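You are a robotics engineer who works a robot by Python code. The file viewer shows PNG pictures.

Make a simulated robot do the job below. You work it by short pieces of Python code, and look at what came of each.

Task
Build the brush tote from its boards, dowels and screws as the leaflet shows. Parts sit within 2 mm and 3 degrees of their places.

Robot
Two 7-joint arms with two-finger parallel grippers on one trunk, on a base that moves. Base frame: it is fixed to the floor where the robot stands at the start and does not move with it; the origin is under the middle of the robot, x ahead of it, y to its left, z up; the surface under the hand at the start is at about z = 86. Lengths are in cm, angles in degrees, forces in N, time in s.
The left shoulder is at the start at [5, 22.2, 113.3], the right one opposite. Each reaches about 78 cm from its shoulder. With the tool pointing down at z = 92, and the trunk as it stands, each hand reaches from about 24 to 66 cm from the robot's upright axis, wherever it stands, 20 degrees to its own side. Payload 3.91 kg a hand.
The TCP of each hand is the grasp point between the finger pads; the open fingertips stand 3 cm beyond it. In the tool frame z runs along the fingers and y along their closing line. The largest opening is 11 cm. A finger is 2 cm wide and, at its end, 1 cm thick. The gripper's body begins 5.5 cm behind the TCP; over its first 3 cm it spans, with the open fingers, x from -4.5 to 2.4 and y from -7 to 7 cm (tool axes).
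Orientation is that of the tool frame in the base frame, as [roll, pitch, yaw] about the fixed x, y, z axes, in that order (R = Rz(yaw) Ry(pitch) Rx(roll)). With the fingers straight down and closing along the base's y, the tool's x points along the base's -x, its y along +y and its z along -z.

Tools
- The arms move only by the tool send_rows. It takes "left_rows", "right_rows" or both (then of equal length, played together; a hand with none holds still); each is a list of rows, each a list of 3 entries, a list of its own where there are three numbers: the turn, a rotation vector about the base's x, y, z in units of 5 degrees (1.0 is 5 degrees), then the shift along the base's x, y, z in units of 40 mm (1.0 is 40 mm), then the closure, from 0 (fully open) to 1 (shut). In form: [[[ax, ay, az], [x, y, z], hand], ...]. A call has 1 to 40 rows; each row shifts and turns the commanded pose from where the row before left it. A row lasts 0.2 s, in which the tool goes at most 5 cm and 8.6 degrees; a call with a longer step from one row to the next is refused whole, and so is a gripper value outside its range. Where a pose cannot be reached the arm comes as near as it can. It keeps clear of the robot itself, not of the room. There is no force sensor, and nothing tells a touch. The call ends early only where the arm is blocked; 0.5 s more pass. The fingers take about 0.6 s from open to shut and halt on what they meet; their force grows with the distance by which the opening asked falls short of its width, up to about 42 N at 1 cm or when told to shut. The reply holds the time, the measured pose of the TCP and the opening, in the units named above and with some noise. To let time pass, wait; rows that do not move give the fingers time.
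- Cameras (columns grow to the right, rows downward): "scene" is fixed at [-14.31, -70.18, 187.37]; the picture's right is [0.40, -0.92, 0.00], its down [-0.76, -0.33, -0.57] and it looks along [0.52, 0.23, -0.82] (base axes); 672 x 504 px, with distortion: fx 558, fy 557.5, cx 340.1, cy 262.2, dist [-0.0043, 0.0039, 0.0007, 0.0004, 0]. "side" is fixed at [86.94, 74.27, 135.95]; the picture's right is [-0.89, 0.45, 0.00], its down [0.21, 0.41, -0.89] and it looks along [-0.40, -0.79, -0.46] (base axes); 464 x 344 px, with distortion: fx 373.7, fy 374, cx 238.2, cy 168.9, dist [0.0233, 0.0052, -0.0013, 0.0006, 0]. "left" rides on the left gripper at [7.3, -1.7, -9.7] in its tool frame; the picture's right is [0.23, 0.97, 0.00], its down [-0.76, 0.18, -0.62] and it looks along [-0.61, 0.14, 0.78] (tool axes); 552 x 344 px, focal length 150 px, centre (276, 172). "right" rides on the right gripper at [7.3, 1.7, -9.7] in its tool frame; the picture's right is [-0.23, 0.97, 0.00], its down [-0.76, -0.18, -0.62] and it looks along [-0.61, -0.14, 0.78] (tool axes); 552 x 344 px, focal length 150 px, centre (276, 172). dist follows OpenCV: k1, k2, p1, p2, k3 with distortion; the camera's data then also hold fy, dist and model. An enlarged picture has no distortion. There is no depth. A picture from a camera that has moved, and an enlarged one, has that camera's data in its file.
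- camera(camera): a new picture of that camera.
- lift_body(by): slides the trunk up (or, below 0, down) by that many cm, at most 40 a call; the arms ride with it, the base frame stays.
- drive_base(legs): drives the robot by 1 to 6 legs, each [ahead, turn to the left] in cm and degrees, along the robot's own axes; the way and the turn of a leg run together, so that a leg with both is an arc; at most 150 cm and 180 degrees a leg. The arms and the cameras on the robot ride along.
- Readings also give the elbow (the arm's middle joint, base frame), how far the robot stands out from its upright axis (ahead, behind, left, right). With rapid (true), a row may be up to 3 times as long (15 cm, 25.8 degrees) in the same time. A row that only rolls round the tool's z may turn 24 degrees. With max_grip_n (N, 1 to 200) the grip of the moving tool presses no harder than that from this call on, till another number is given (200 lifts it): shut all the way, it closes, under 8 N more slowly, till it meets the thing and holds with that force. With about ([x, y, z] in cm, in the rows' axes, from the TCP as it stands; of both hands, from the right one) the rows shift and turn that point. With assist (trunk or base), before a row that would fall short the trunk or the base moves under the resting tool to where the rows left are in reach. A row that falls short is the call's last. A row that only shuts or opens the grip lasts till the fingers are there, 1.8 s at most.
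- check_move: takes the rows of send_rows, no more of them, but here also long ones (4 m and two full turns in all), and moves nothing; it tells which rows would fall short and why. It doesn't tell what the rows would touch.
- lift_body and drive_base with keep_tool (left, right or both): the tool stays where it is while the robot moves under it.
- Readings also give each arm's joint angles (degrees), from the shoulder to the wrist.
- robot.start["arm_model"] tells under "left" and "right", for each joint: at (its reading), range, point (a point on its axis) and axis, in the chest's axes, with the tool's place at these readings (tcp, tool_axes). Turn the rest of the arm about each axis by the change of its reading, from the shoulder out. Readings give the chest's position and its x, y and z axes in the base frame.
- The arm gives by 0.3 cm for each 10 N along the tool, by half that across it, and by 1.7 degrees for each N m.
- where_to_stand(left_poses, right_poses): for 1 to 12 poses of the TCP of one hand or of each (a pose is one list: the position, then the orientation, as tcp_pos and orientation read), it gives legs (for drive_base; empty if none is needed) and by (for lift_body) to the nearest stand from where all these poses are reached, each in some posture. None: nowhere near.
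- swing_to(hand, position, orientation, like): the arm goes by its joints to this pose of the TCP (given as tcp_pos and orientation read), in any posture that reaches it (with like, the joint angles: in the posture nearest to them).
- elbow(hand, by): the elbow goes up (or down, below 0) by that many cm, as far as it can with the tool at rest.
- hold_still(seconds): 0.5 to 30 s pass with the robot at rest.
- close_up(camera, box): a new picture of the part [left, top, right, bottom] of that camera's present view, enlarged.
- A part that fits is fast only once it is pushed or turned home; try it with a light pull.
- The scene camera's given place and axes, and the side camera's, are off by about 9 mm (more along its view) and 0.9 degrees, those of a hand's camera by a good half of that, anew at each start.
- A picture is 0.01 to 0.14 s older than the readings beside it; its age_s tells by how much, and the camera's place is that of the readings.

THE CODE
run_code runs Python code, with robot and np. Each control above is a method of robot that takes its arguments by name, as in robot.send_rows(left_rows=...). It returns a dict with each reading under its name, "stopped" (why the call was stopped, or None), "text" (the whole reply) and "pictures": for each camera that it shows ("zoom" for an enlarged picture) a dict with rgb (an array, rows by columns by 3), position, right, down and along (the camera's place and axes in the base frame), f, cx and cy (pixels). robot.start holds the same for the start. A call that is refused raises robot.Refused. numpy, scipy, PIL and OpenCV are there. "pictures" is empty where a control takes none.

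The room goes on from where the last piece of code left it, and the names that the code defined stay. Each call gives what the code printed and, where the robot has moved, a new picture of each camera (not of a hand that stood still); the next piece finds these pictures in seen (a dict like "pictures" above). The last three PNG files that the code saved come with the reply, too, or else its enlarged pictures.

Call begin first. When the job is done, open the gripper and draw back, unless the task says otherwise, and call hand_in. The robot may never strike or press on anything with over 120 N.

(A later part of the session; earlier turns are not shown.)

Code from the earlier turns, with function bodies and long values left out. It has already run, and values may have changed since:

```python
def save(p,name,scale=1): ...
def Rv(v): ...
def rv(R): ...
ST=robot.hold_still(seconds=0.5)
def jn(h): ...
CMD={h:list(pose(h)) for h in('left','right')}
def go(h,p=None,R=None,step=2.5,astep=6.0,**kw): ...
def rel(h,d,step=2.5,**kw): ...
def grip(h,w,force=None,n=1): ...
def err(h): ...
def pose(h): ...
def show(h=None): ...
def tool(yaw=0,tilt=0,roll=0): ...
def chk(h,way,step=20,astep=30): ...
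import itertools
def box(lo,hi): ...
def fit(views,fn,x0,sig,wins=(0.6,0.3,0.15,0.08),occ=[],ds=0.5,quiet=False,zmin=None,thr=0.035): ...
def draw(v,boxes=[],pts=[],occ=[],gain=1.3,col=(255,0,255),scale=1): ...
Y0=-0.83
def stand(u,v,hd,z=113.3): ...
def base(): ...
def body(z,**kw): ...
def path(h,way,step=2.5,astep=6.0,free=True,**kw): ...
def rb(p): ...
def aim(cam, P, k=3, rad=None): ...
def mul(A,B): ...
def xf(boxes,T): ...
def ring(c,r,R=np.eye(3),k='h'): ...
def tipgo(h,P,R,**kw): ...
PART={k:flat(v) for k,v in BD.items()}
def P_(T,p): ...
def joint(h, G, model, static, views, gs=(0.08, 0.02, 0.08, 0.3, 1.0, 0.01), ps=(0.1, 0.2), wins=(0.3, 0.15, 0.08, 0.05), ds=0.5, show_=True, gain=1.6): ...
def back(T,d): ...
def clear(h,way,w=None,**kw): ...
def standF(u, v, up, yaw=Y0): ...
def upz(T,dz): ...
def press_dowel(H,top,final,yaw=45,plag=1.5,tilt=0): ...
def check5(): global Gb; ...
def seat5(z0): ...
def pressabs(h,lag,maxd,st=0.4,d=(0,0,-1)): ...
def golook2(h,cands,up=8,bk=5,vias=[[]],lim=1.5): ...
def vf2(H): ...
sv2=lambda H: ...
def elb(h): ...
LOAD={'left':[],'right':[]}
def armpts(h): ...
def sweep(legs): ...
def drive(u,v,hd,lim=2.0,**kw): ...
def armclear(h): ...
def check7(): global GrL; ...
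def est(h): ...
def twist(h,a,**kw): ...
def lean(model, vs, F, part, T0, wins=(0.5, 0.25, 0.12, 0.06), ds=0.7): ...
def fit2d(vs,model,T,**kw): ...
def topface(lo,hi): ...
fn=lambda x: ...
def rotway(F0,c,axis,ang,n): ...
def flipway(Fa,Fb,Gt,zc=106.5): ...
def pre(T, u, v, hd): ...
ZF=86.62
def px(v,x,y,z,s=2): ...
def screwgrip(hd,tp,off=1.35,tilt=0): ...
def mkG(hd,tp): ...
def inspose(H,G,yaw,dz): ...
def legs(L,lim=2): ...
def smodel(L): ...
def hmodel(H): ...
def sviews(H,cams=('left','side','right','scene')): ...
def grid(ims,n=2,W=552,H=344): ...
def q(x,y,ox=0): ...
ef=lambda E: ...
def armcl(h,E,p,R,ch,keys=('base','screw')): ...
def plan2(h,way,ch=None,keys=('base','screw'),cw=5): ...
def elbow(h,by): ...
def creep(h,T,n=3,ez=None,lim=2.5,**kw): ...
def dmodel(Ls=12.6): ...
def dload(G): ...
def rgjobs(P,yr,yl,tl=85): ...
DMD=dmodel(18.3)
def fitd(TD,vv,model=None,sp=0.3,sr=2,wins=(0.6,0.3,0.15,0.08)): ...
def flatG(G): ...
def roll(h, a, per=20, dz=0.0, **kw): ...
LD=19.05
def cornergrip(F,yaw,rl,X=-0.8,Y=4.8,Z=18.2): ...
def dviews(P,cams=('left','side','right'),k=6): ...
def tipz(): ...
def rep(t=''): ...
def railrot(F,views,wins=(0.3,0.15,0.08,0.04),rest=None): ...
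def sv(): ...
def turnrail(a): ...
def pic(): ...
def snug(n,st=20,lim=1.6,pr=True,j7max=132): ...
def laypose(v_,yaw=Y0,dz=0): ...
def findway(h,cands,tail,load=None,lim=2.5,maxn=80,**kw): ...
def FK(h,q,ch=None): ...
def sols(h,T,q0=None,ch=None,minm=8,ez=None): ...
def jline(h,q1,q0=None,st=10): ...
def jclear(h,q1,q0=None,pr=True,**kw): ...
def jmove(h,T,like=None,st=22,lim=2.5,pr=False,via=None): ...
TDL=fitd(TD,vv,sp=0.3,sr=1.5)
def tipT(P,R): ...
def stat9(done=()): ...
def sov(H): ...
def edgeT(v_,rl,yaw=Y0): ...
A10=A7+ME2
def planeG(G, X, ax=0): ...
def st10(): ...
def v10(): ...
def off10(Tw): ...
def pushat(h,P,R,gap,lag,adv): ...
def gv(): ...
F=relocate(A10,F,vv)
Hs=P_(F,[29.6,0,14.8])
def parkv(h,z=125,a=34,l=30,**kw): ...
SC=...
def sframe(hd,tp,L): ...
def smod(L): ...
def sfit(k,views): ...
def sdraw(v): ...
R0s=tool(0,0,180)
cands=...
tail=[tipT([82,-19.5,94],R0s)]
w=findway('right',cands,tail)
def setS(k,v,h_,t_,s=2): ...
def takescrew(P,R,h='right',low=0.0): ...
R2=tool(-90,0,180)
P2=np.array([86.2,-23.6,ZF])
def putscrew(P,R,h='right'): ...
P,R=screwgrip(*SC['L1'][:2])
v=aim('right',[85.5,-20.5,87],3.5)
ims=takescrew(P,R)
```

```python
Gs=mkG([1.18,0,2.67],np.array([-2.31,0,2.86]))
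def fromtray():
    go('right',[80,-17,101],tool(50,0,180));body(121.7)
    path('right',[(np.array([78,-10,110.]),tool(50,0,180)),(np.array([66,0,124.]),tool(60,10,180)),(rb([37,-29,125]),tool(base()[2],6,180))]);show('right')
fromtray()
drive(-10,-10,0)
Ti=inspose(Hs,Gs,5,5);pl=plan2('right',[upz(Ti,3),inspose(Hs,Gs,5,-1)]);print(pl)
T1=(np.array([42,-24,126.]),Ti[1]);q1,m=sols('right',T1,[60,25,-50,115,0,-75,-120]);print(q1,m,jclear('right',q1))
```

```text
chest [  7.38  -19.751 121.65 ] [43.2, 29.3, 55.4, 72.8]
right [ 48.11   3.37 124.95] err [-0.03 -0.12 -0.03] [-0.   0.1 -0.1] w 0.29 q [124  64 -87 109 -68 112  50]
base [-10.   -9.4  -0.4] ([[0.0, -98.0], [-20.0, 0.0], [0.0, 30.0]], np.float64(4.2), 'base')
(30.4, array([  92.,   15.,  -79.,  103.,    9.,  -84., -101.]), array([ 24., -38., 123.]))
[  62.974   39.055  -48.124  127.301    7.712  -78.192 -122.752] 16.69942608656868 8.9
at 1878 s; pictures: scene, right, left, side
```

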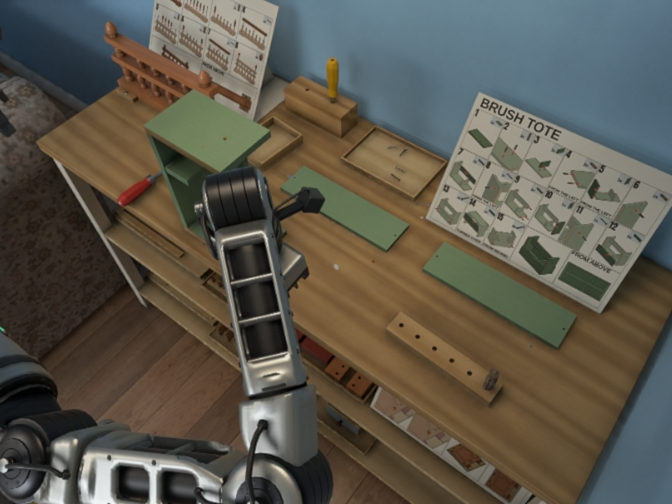

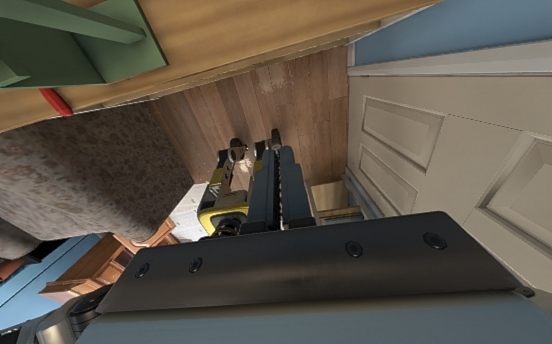

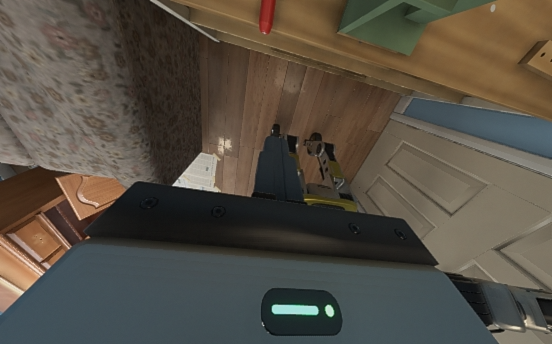

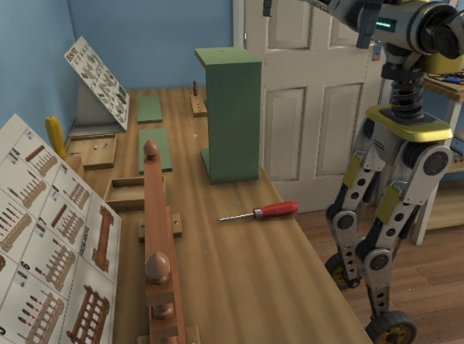

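```python
jmove('right',T1,like=q1)
path('right',[upz(Ti,2),inspose(Hs,Gs,5,2.0)]);go('right',*inspose(Hs,Gs,5,0.6),step=1);show('right')
def sview(H,L,static,cams=('side','scene','right')):
    global Gs
    vv=[aim(c,H+[0,0,1.5],6 if c!='right' else 1.5) for c in cams]+[aim('right',P_(mul(est('right'),Gs),[0,0,L]),6)]
    Tw,Gs,ims=joint('right',Gs,smod(L),static+[ring(H,0.41,k='e')],vv,gs=(0.06,0.02,0.08,0.3,1.5,0.01),wins=(0.25,0.15,0.08),ds=0.25)
    print(' tip-hole',(Tw[0]-H).round(2),'lean',np.degrees(Tw[1][:2,2]).round(1));return Tw,ims
Tw,ims=sview(Hs,3.5,xf(A10,F));save(grid(ims,2),'a.png',1.4)
```

```text
to [  63.   39.  -48.  127.    8.  -78. -123.] margin 17 clear 8.9
right [ 42.1  -23.94 126.21] err [0.06 0.04 0.13] [-0.1 -0.1 -0.1] w 0.29 q [  65   40  -51  128    8  -78 -120]
right [ 45.44  -8.11 120.27] err [-0.1  -0.05  0.01] [-0.  -0.1  0.1] w 0.29 q [  67   12  -67  105  -12  -81 -113]
 joint n 720 med 0.011 hand [ 0.    0.02 -0.1  -0.28 -0.14  0.01] grasp [ 0.05 -0.01 -0.03 -0.01  0.57 -0.  ]
 tip-hole [-0.11 -0.03  0.57] lean [-0.8  0.3]
at 1900 s; pictures: scene, right, side, t.png, a.png
```

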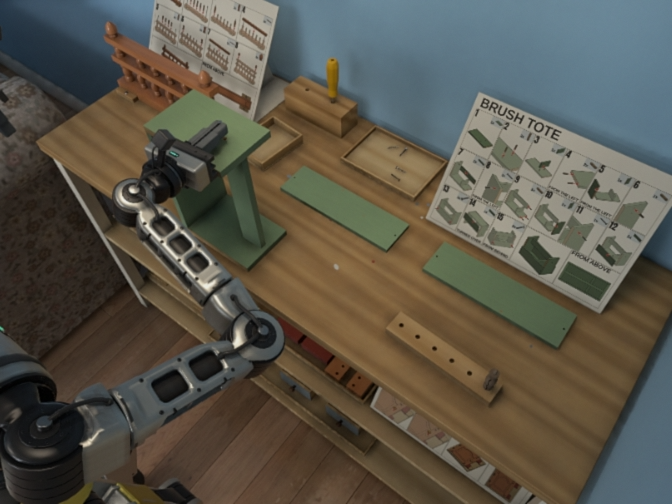

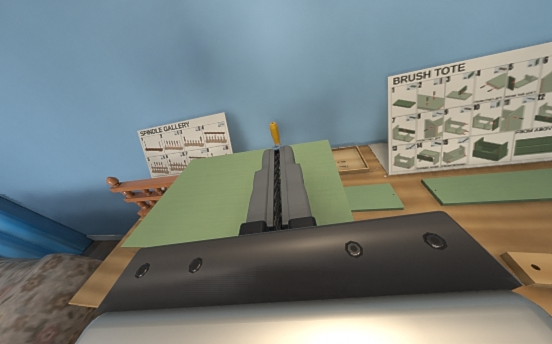

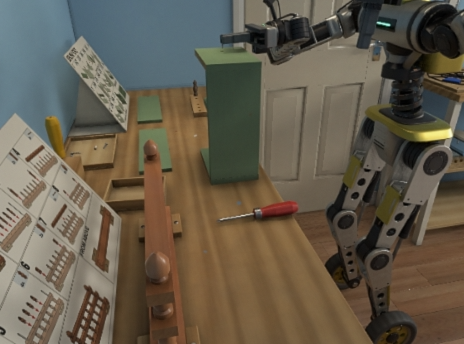

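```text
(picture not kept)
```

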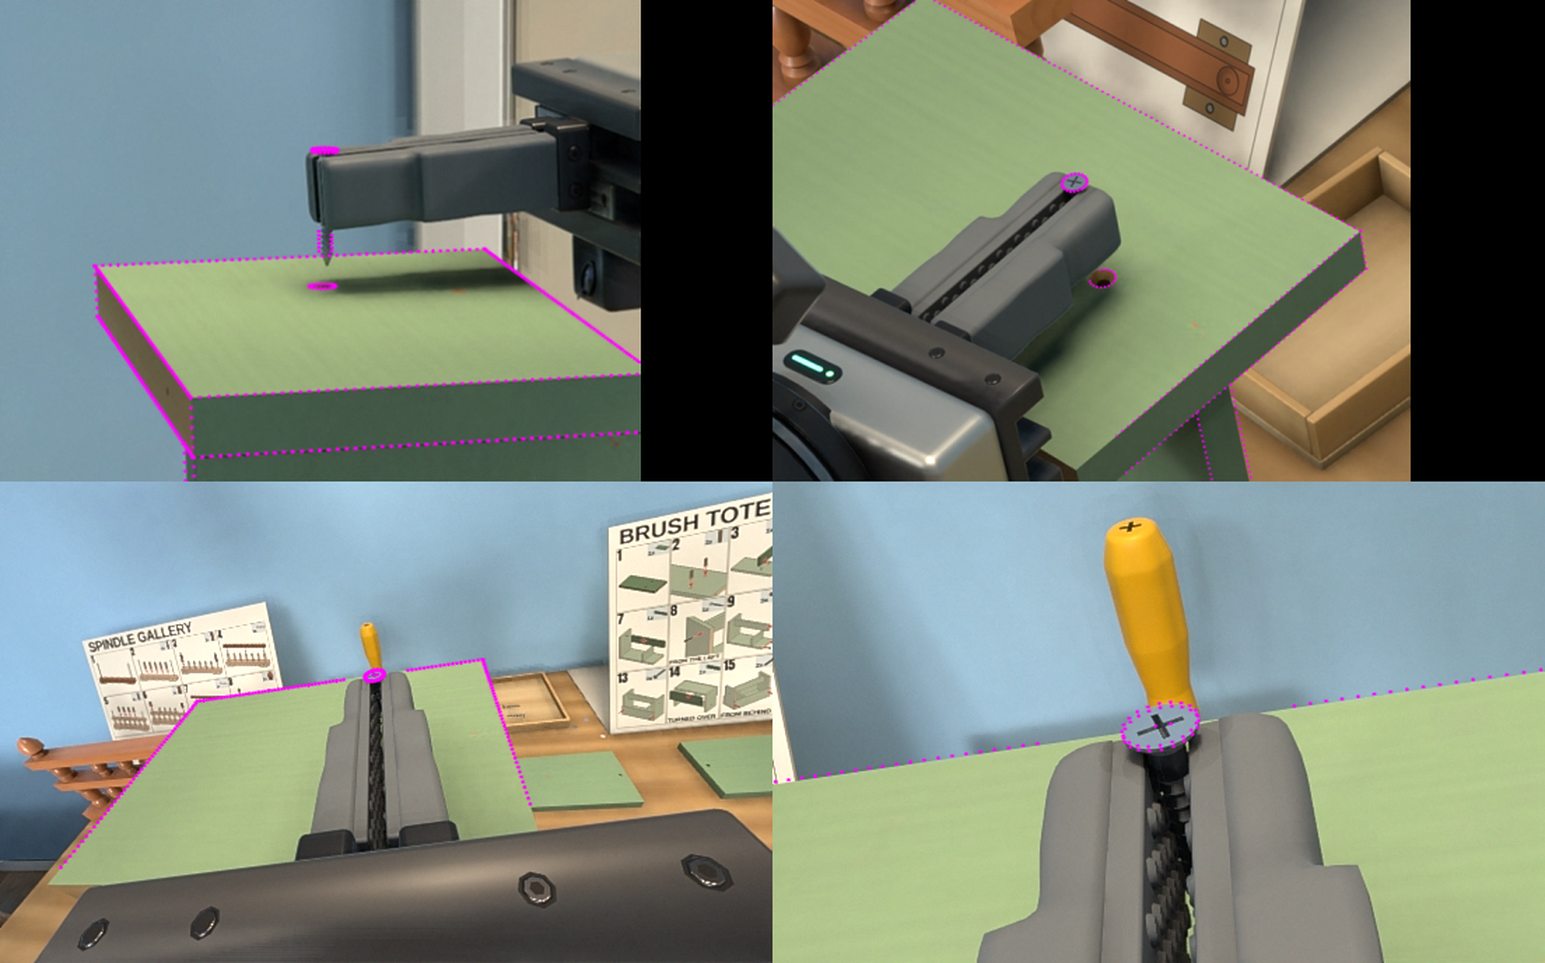

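```python
def dropscrew(H,Tw,depth,h='right',gain=0.6):
    d=H-Tw[0];rel(h,[gain*d[0],gain*d[1],0],free=False);e0=err(h)[0].copy();z0=pose(h)[0][2];goal=-d[2]+depth
    for k in range(14):
        adv=z0-pose(h)[0][2]
        if adv>goal-0.08: return True
        rel(h,[0,0,-min(0.25,goal-adv+0.03)],step=0.25,free=False,tol=2);e=err(h)[0]
        print('%.2f(%.2f %.2f %.2f)'%(z0-pose(h)[0][2]+d[2],*e),end=' ')
        if e[2]>0.22:
            print('rub');rel(h,[e[0]*0.8,e[1]*0.8,e[2]*0.5],free=False,tol=2)
            if err(h)[0][2]>0.2: return False
    return False
ok=dropscrew(Hs,Tw,1.15);print(ok)
ims=[draw(aim('side',Hs+[0,0,1.5],6),gain=1.5)]
if ok:
    grip('right',0.9,force=200);grip('right',1.6);rel('right',[0,0,0.4],step=0.4,free=False);go('right',*upz(back(CMD['right'],4),1.5),step=1)
ims+=[draw(aim(c,Hs+[0,0,1],6),pts=[Hs+[0,0,1.65]],gain=1.5) for c in('side','right')];save(grid(ims,3),'a.png',1.15)
```

```text
-0.41(-0.14 -0.05 0.01) -0.21(-0.07 0.01 0.06) 0.11(-0.02 0.05 -0.01) 0.32(-0.01 0.02 0.03) 0.58(-0.04 -0.08 0.02) 0.92(-0.13 -0.06 -0.07) 0.95(-0.06 -0.01 0.15) 1.30(-0.03 0.00 0.03) True
at 1907 s; pictures: scene, right, side, t.png, a.png
```

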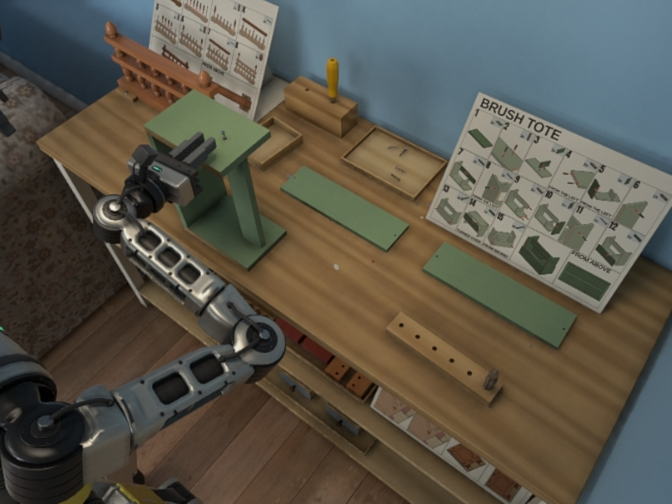

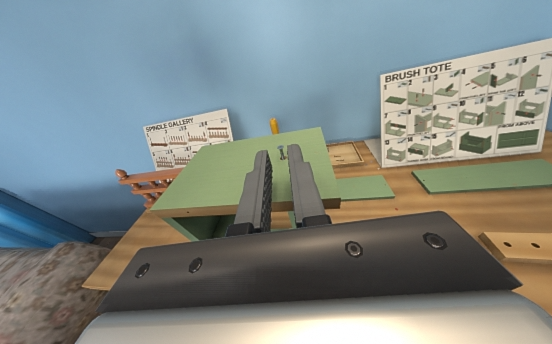

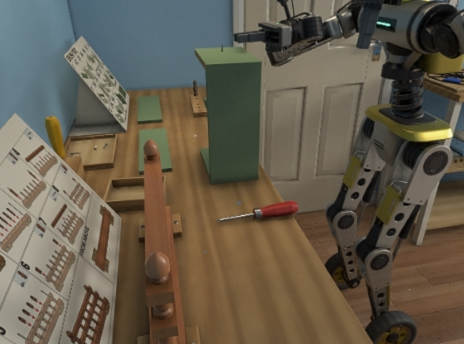

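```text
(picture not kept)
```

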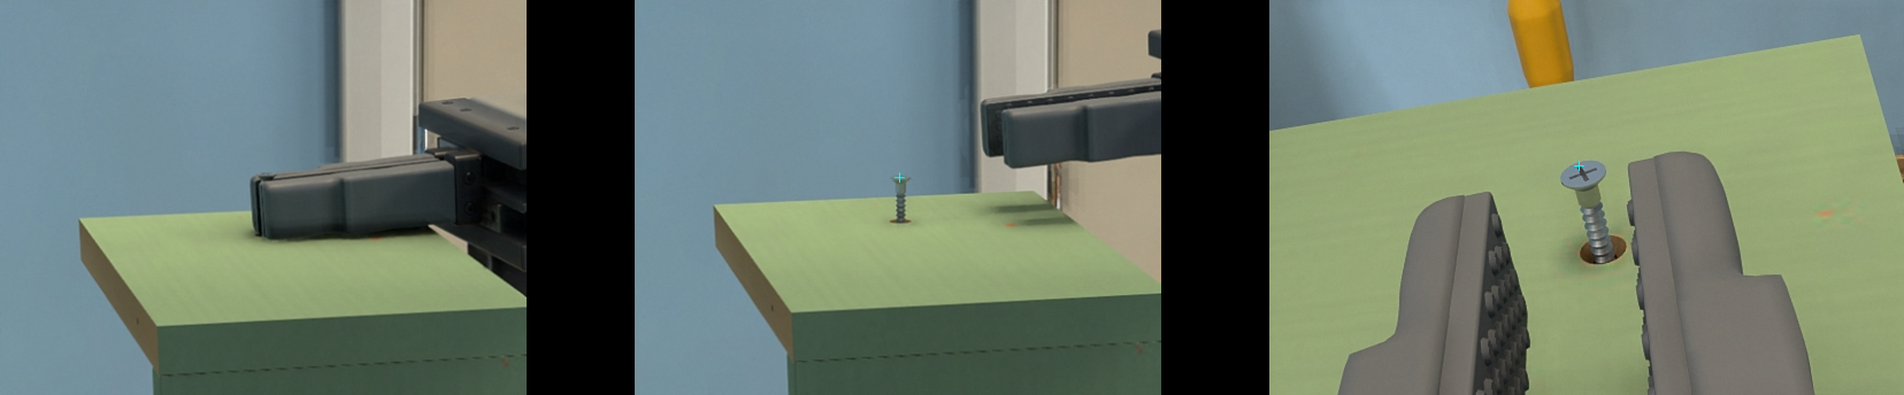

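```python
PART['screw']=[box(Hs+[-0.4,-0.4,0],Hs+[0.4,0.4,1.7])]
go('right',rb([43,-6,118]),tool(base()[2]+10,88,180));show('right');grip('right',5.2)
drive(-13.6,11.5,37)
def drvgrip(TD,deep=5.55):
    z=TD[1][:,2];R=tool(np.degrees(np.arctan2(z[1],z[0])),90+np.degrees(np.arcsin(z[2])),180);return P_(TD,[0,0,deep]),R
Tg=drvgrip(TDL);w=[(np.array([36,24,104.]),Tg[1]),upz(back(Tg,4),6)]
print(clear('right',[CMD['right']]+w));path('right',w);show('right')
vv=[aim('right',P_(TDL,[0,0,10]),2.5),aim('side',P_(TDL,[0,0,10]),4),aim('scene',P_(TDL,[0,0,10]),6)]
TDL=fitd(TDL,vv,sp=0.15,sr=0.7,wins=(0.3,0.15,0.08));print(TDL[0],TDL[1][:,2])
Tg=drvgrip(TDL);path('right',[upz(back(Tg,1.2),1.0),back(Tg,0.8)],step=1.2);show('right')
vv=[aim('right',P_(TDL,[0,0,10]),2.2),aim('side',P_(TDL,[0,0,8]),5),aim('scene',P_(TDL,[0,0,8]),6)];T=est('right')
save(grid([draw(v,xf(DMD,TDL),pts=[P_(T,[0,0,z-0.0]) for z in(-4.75,5.5,14.3)]) for v in vv],3),'a.png',1.15)
```

```text
right [ 33.03 -15.84 118.07] err [ 0.04 -0.08  0.06] [-0.1 -0.1 -0.1] w 1.59 q [  57   31  -69  140  -16  -91 -112]
base [-13.9  11.3  37.2] ([[0.0, -80.0], [-21.0, 0.0], [0.0, 117.0]], np.float64(6.0), 'base')
3.4544046923664
right [39.03 24.27 93.52] err [-0.01  0.05 -0.06] [ 0.1 -0.2 -0.1] w 5.19 q [ 24  24 -59  95 -54 -92 -88]
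fitd [-0.   -0.06 -0.04  0.42  0.  ] 242 0.011
[37.492 24.149 87.665] [ 0.999 -0.009 -0.05 ]
right [42.28 24.28 87.5 ] err [0.03 0.12 0.05] [-0.1  0.2 -0.1] w 5.19 q [ 25  21 -60  78 -55 -85 -76]
at 1924 s; pictures: scene, right, left, side, t.png, a.png
```

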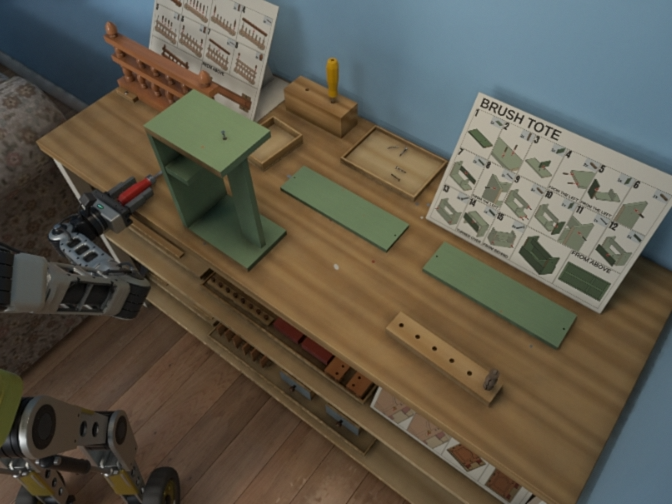

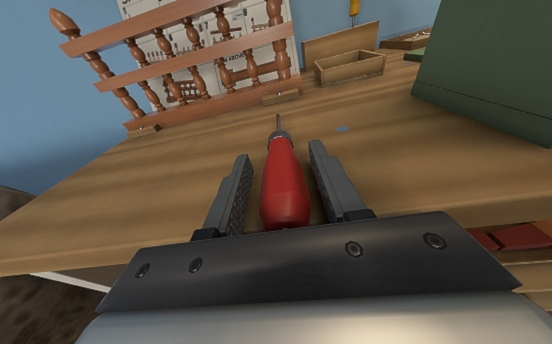

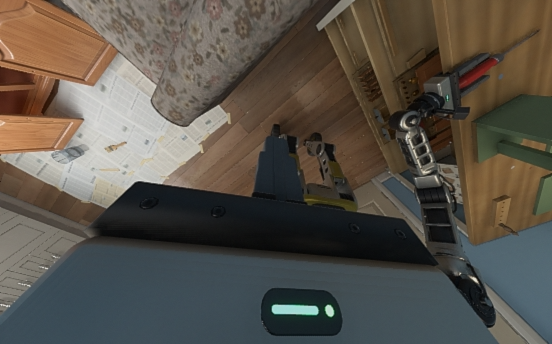

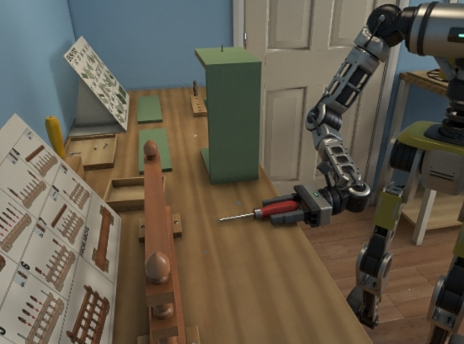

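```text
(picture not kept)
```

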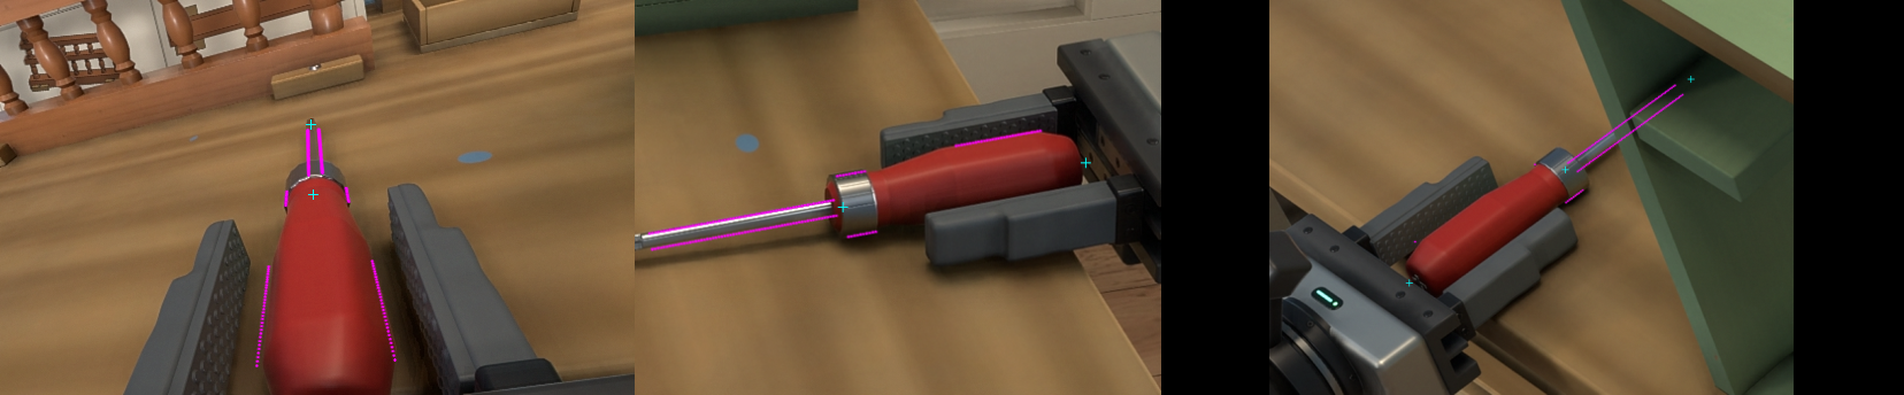

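```python
go('right',Tg[0]+[0,-0.1,0],Tg[1],step=0.5,free=False);print(grip('right',0,force=200,n=2));show('right')
GD=(np.array([0,0,-5.55]),np.eye(3));LOAD['right']=dload(GD);del PART['drv']
rel('right',[0,0,3],step=1,free=False);go('right',*upz(back(CMD['right'],2),11))
vv=[aim('right',P_(est('right'),[0,0,9]),4),aim('side',P_(est('right'),[0,0,7]),5)]
Tw,GD,ims=joint('right',GD,DMD,[],vv,gs=(0.1,0.02,0.2,0.3,1.5,0.01),wins=(0.4,0.2,0.1,0.05));TIP=P_(GD,[0,0,LD]);print(TIP)
save(grid(ims),'a.png',1.2)
Tq=(rb([42,-14,135]),tool(base()[2],0,180));q1,m=sols('right',Tq,[140,25,-110,75,-50,105,40]);print(q1,m,jclear('right',q1))
```

```text
3.05
right [43.06 24.08 87.45] err [0.02 0.08 0.06] [-0.1  0.3  0. ] w 3.05 q [ 26  22 -59  78 -55 -84 -76]
 joint n 168 med 0.015 hand [ 0.   -0.    0.01 -0.   -0.04 -0.02] grasp [-0.01  0.   -0.   -0.11  0.03  0.  ]
[-0.003  0.037 13.5  ]
[ 147.643   21.625 -119.792   72.336  -39.673  104.01    42.578] 10.990463662339948 4.6
at 1928 s; pictures: scene, right, side, t.png, a.png
```

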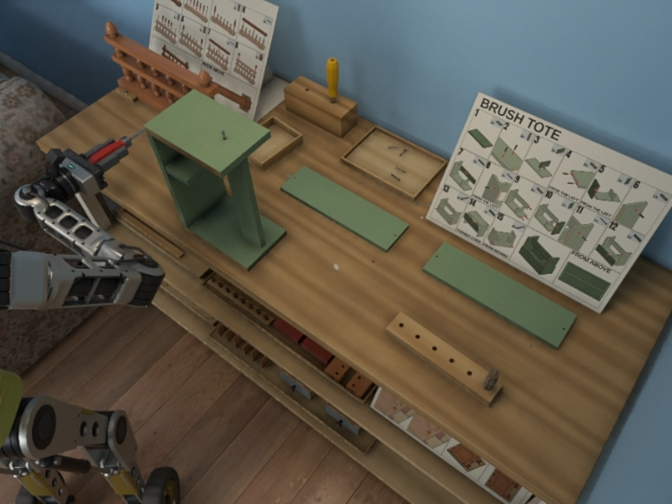

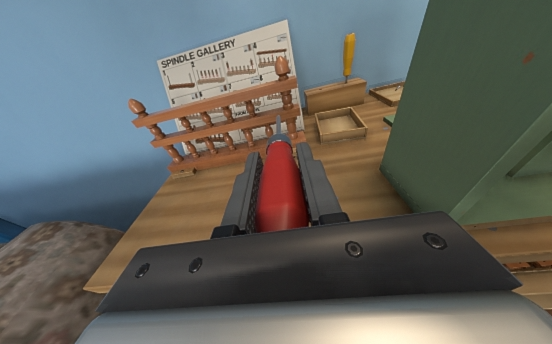

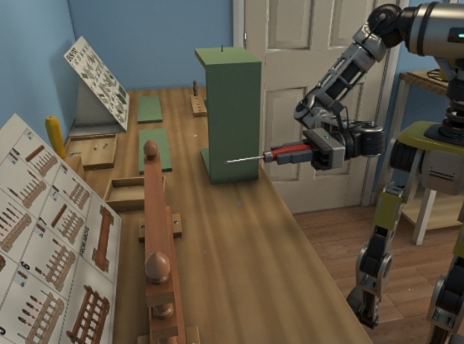

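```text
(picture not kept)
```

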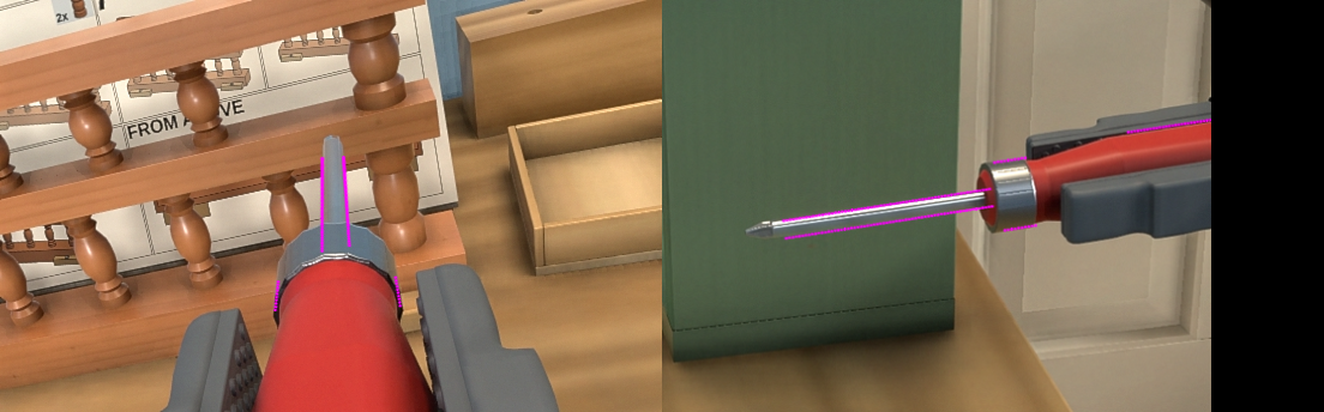

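```python
jmove('right',Tq,like=q1)
Tl=(P_(F,[24.2,3.6,0.8]),tool(rv(F[1]@standF(0,0,-1)[1].T)[2]+Y0,90,180))
for s in[(7.3,-26,45),(5,-24,40),(7.3,-22,40),(3,-26,45)]:
    print(s,plan2('left',[back(Tl,8),Tl],stand(*s,121.7),keys=()),plan2('right',[(Hs+[0,0,17],tool(s[2],0,180)),(Hs+[0,0,13],tool(s[2],0,180))],stand(*s,121.7))[0])
drive(6,-25,44);show('right');show('left')
T1=back(Tl,9);pl=plan2('left',[T1,Tl],keys=());q1,m=sols('left',T1,pl[1]);print(q1,m,jclear('left',q1))
```

```text
to [ 148.   22. -120.   72.  -40.  104.   43.] margin 11 clear 4.6
right [ 28.04  25.43 135.02] err [-0.02 -0.08  0.01] [ 0.1  0.1 -0.1] w 3.05 q [ 151   20 -126   73  -35  102   40]
(7.3, -26, 45) (13.5, array([ 76.,  49., -98., 131., 151.,  38., 103.]), array([ -6.,  23., 116.])) 14.1
(5, -24, 40) (11.7, array([ 76.,  49., -99., 132., 152.,  46., 101.]), array([ -3.,  26., 116.])) 13.2
(7.3, -22, 40) (5.9, array([ 59.,  50., -84., 138., 156.,  46.,  86.]), array([ -3.,  26., 111.])) 14.6
(3, -26, 45) (21.6, array([  35.,   31.,  -50.,  122.,   10.,  -31., -143.]), array([ -8.,  14., 101.])) 12.7
base [  6.9 -25.1  44.9] ([[0.0, 81.0], [-41.0, 0.0], [0.0, -75.0]], np.float64(3.3), 'screw')
right [ 45.97  -5.3  135.19] err [0. 0. 0.] [0. 0. 0.] w 3.05 q [ 151   20 -126   72  -35  102   40]
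left [  9.91  20.48 124.39] err [0. 0. 0.] [0. 0. 0.] w 0.01 q [ 153   65 -120  114  -61  102   45]
[ 75.826  48.765 -99.415 132.067 149.74   40.879 102.715] 11.933157637516956 2.8
at 1954 s; pictures: scene, right, left, side
```

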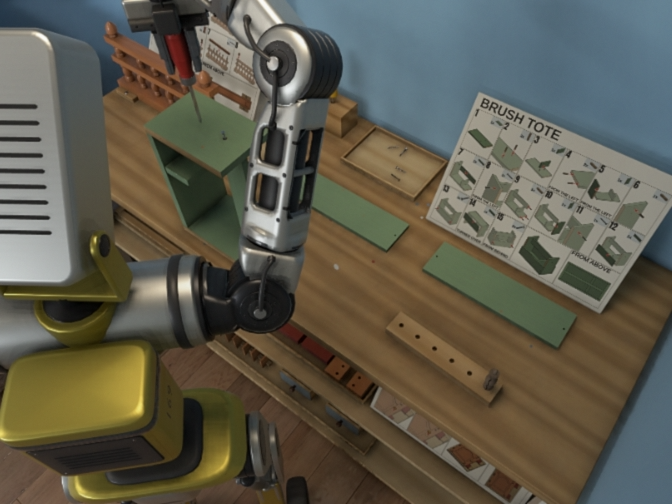

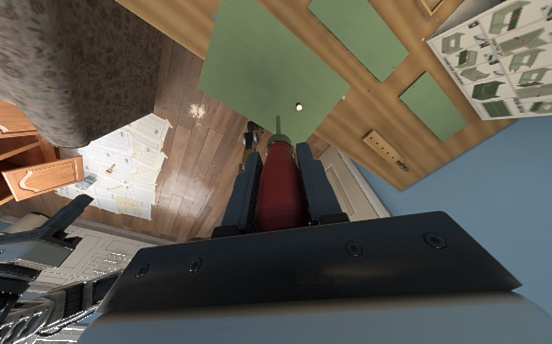

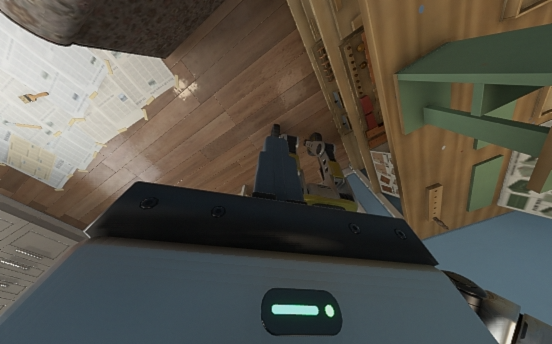

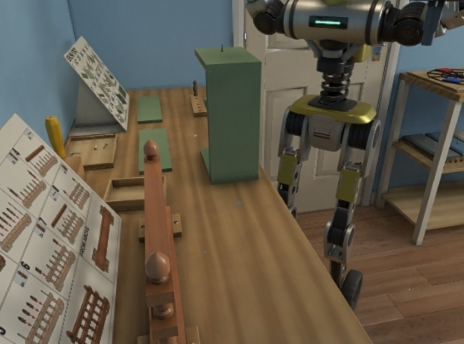

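```python
grip('left',4)
T1=(back(Tl,8)[0]+[-1,6,0],Rv([0,0,-10])@Tl[1]);q1,m=sols('left',T1,[70,49,-90,128,-30,-40,-77]);print(q1,m,jclear('left',q1))
jmove('left',T1,like=q1)
path('left',[back(Tl,7.5),back(Tl,4)]);
v=aim('left',P_(F,[26,0,4]),1.4);xo=fit([v],lambda x:xf(A10,(F[0]+x,F[1])),np.zeros(3),[0.2]*3,wins=(0.3,0.15,0.08),ds=0.5)
go('left',Tl[0]+xo*[0,1,0],Tl[1],step=1,free=False);print(grip('left',0,force=200,n=2));show('left')
HD=Hs+[0,0,1.62];Rd=tool(45,0,180)
go('right',HD+[0,0,2.6]-Rd@TIP,Rd);go('right',HD+[0,0,0.6]-Rd@TIP,Rd,step=1);show('right')
vv,ims=dviews(HD);save(grid(ims,3),'a.png',1.15)
```

```text
[ 62.948  56.785 -79.772 119.735 -47.247  -7.755 -61.46 ] 24.265434850784118 4.1
to [ 63.  57. -80. 120. -47.  -8. -61.] margin 24 clear 4.1
left [ 35.92  12.22 111.7 ] err [ 0.04 -0.05 -0.03] [ 0.  -0.  -0.1] w 4.0 q [ 66  57 -84 119 -57  -9 -51]
 fit [ 0.03  -0.075 -0.039] n 208 med 0.017 sd [0.02 0.01 0.01]
1.56
left [ 44.83   6.01 111.76] err [-0.02 -0.14  0.01] [-0.1  0.1 -0. ] w 1.56 q [  82   32 -101  114  -27  -40  -72]
right [ 48.27  -7.96 133.09] err [ 0.   -0.13  0.12] [-0.2  0.1  0.1] w 3.05 q [ 150   27 -125   80  -40  101   40]
at 1968 s; pictures: scene, right, left, side, t.png, a.png
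```

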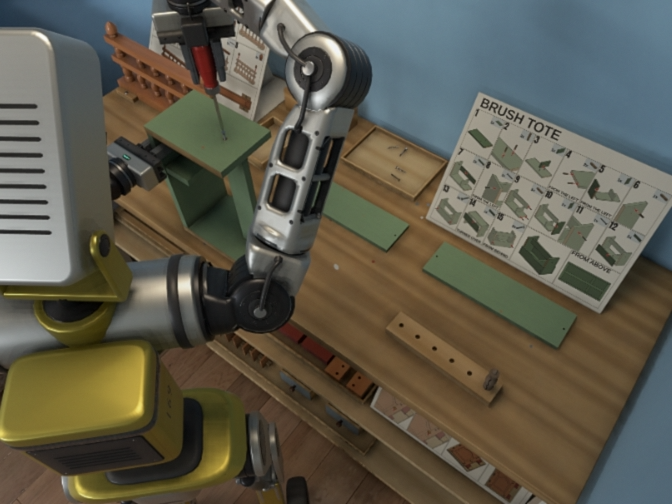

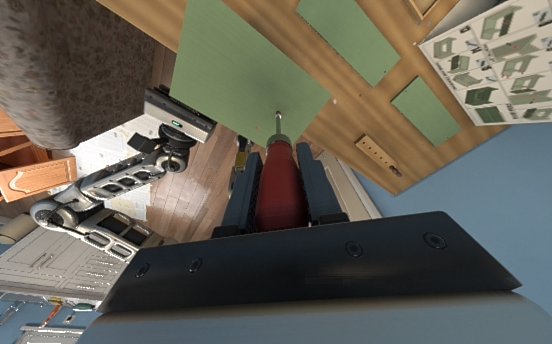

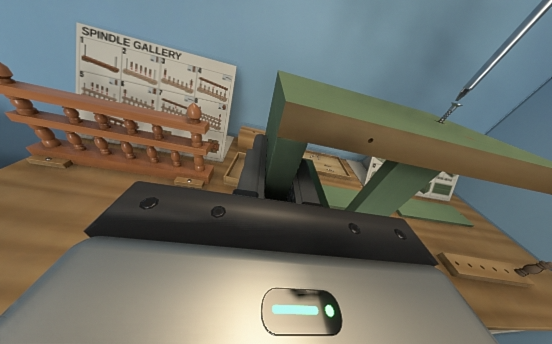

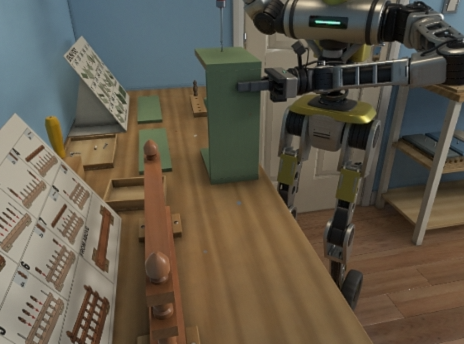

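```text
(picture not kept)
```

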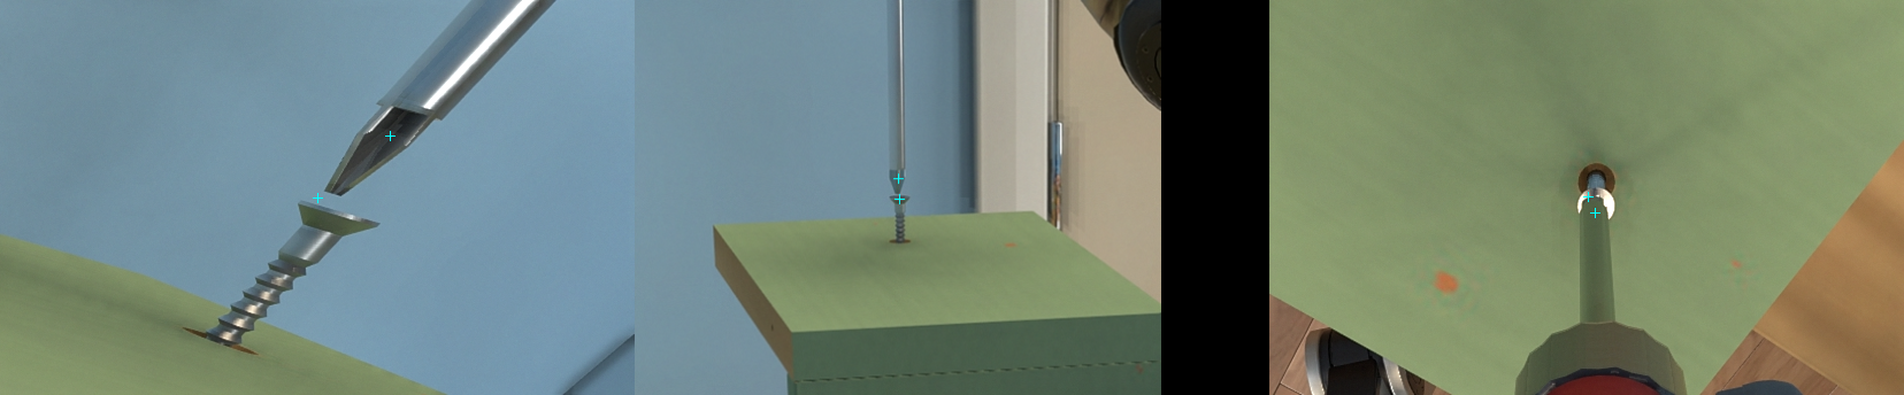

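```python
TIP=np.array([0,0.03,14.0])
rel('right',[-0.09,-0.11,0.05],free=False)
vv,ims=dviews(HD,('left','side'))
log=pressabs('right',0.5,1.4,st=0.25);rep()
def pic(k=6): return draw(aim('left',Hs+[0,0,0.6],k),gain=1.6)
ims.append(pic())
roll('right',135-jn('right')[6],per=10,dz=0.04);rep();ims.append(pic())
for k in range(2):
    roll('right',-240,per=15);rep('back')
    roll('right',240,per=15,dz=0.14);rep('fwd ');ims.append(pic())
save(grid(ims,3),'a.png',1.1)
```

```text
(adv,lag) 0.26,-0.04 0.29,0.18 0.28,0.44 0.29,0.59
 J7 40 tip [-0.08 -0.06  1.5 ] lag 0.59 rot [ 0.3 -0.2  0.2] L [-0.  -0.2 -0.  -0.1  0.  -0.1] w 3.05 
 J7 135 tip [-0.07 -0.16  1.26] lag 0.39 rot [ 0.2 -0.2  0.2] L [ 0.2 -0.1  0.  -0.2 -0.1 -0.1] w 3.05 
back J7 -96 tip [-0.09 -0.21  1.35] lag 0.48 rot [ 0.2 -0.1 -0. ] L [ 0.1 -0.1  0.  -0.  -0.  -0.1] w 3.05 
fwd  J7 134 tip [-0.27 -0.12  1.28] lag 0.55 rot [ 0.1 -0.2  0.3] L [ 0.2 -0.1  0.  -0.1 -0.  -0.2] w 3.05 
back J7 -96 tip [ 0.06 -0.16  1.16] lag 0.43 rot [ 0.2 -0.3 -0.4] L [ 0.1 -0.1  0.  -0.1 -0.  -0.1] w 3.05 
fwd  J7 135 tip [-0.16 -0.19  1.  ] lag 0.41 rot [ 0.3 -0.5  0.3] L [ 0.2 -0.1  0.  -0.2 -0.  -0.2] w 3.05
at 1987 s; pictures: scene, right, left, side, t.png, a.png
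```

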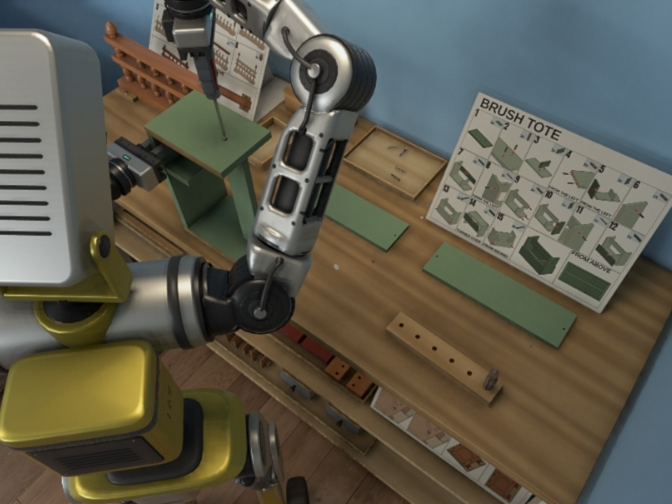

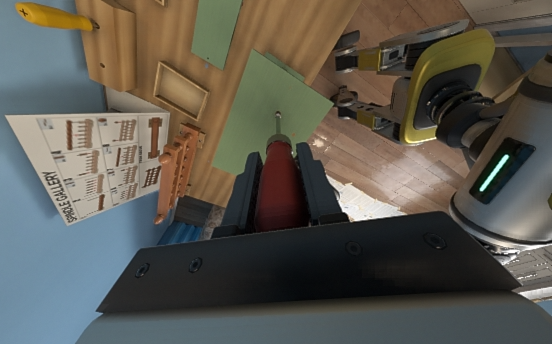

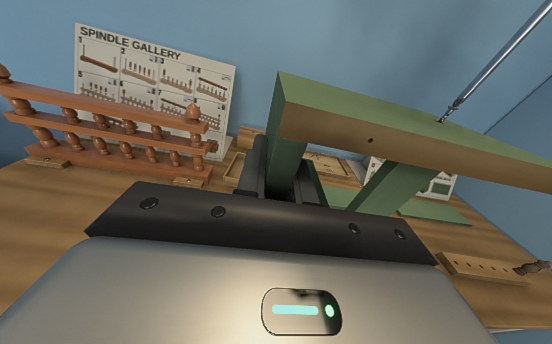

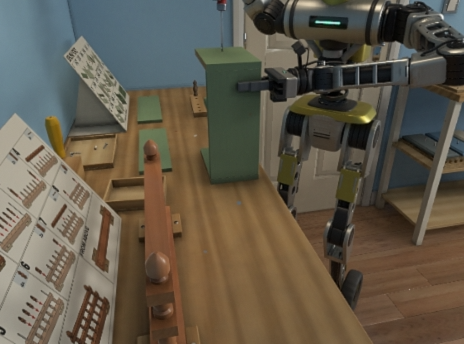

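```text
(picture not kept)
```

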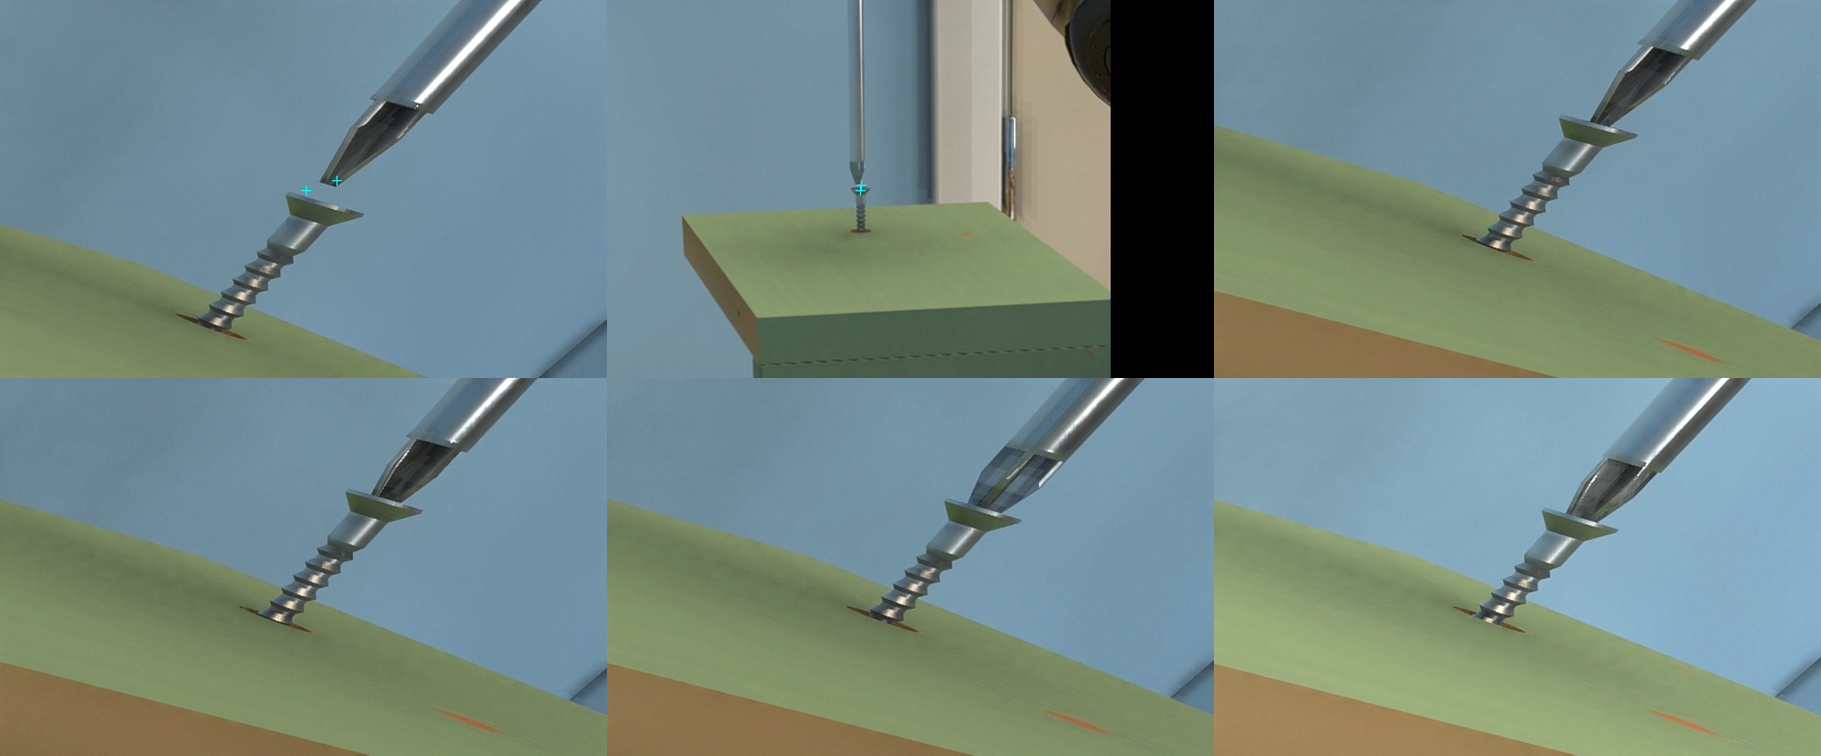

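```python
def strokes(n,lag=0.66,a=240,pics=None,twmax=1.5,pf=None):
    for k in range(n):
        roll('right',-a,per=15);l=err('right')[0][2]
        if abs(lag-l)>0.13: rel('right',[0,0,-np.clip(lag-l,-0.15,0.2)*0.7],free=False,tol=3,check=False)
        roll('right',a,per=15,dz=a*0.18/360);rep()
        if pics is not None and (k%3==2 or k==n-1): pics.append((pf or pic)())
        e=err('right')
        if e[1][2]>twmax or e[0][2]<0.2 or e[0][2]>1.1 or ST['stopped']: print('stop');break
ims=[];strokes(9,pics=ims);save(grid(ims,3),'a.png',1.1)
```

```text
J7 134 tip [-0.11 -0.22  1.  ] lag 0.63 rot [ 0.1 -0.1  0.5] L [ 0.1 -0.1  0.  -0.1 -0.  -0.2] w 3.05 
 J7 136 tip [-0.13 -0.21  0.9 ] lag 0.65 rot [-0.1 -0.1  0.1] L [-0.  -0.1  0.1 -0.1 -0.  -0.2] w 3.05 
 J7 135 tip [-0.03 -0.15  0.71] lag 0.67 rot [ 0.2 -0.5  0.5] L [-0.  -0.1  0.1  0.1  0.  -0.2] w 3.05 
 J7 136 tip [-0.14 -0.1   0.59] lag 0.67 rot [ 0.1 -0.7  0.6] L [-0.  -0.1  0.1 -0.1 -0.1 -0.2] w 3.05 
 J7 134 tip [-0.12 -0.29  0.5 ] lag 0.70 rot [-0.1 -0.6  0.7] L [-0.  -0.1  0.1 -0.2 -0.2 -0.1] w 3.05 
 J7 136 tip [-0.07 -0.29  0.38] lag 0.70 rot [-0.1 -0.4  0.7] L [-0.1 -0.1  0.1 -0.2 -0.2 -0.1] w 3.05 
 J7 135 tip [-0.07 -0.26  0.35] lag 0.79 rot [-0.1 -0.6  0.7] L [-0.1 -0.1  0.1 -0.1 -0.1 -0.2] w 3.05 
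 J7 136 tip [-0.15 -0.14  0.14] lag 0.61 rot [ 0.  -0.6  0.4] L [-0.1 -0.1  0.1 -0.1 -0.1 -0.1] w 3.05 
 J7 136 tip [-0.12 -0.39  0.  ] lag 0.59 rot [ 0.  -0.4  0.9] L [-0.1 -0.1  0.1 -0.1 -0.1 -0.1] w 3.05
at 2053 s; pictures: scene, right, left, side, t.png, a.png
```

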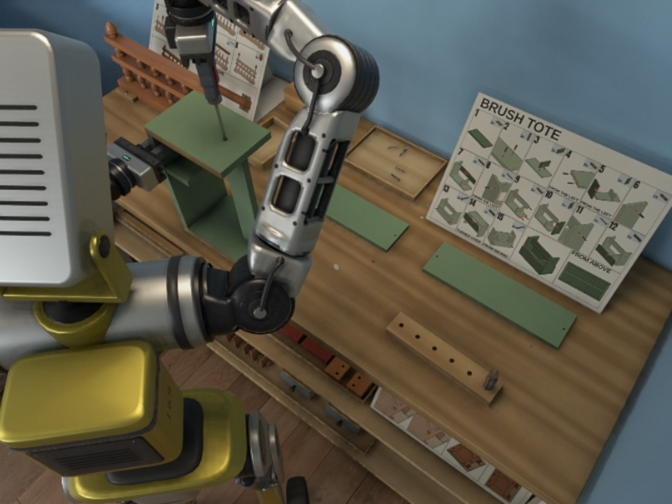

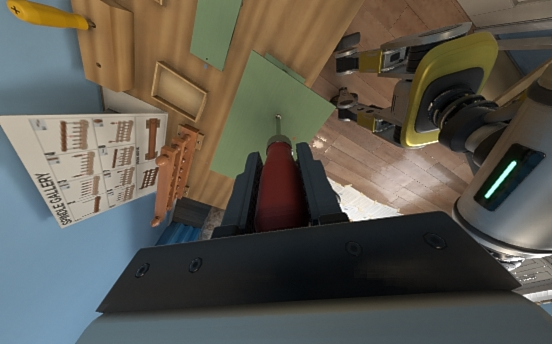

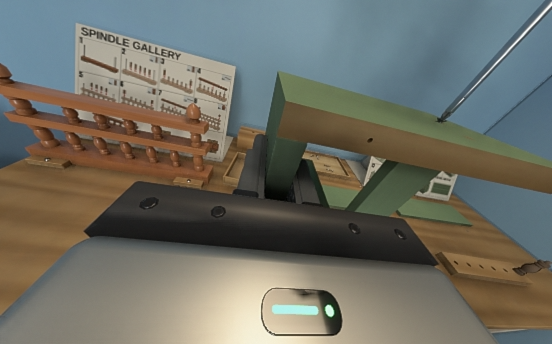

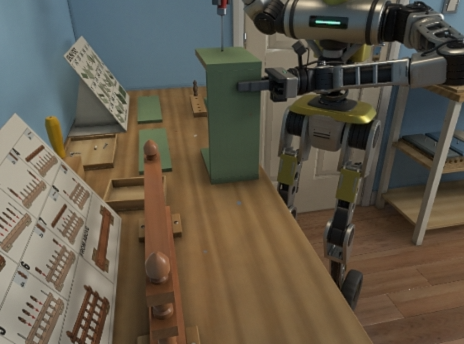

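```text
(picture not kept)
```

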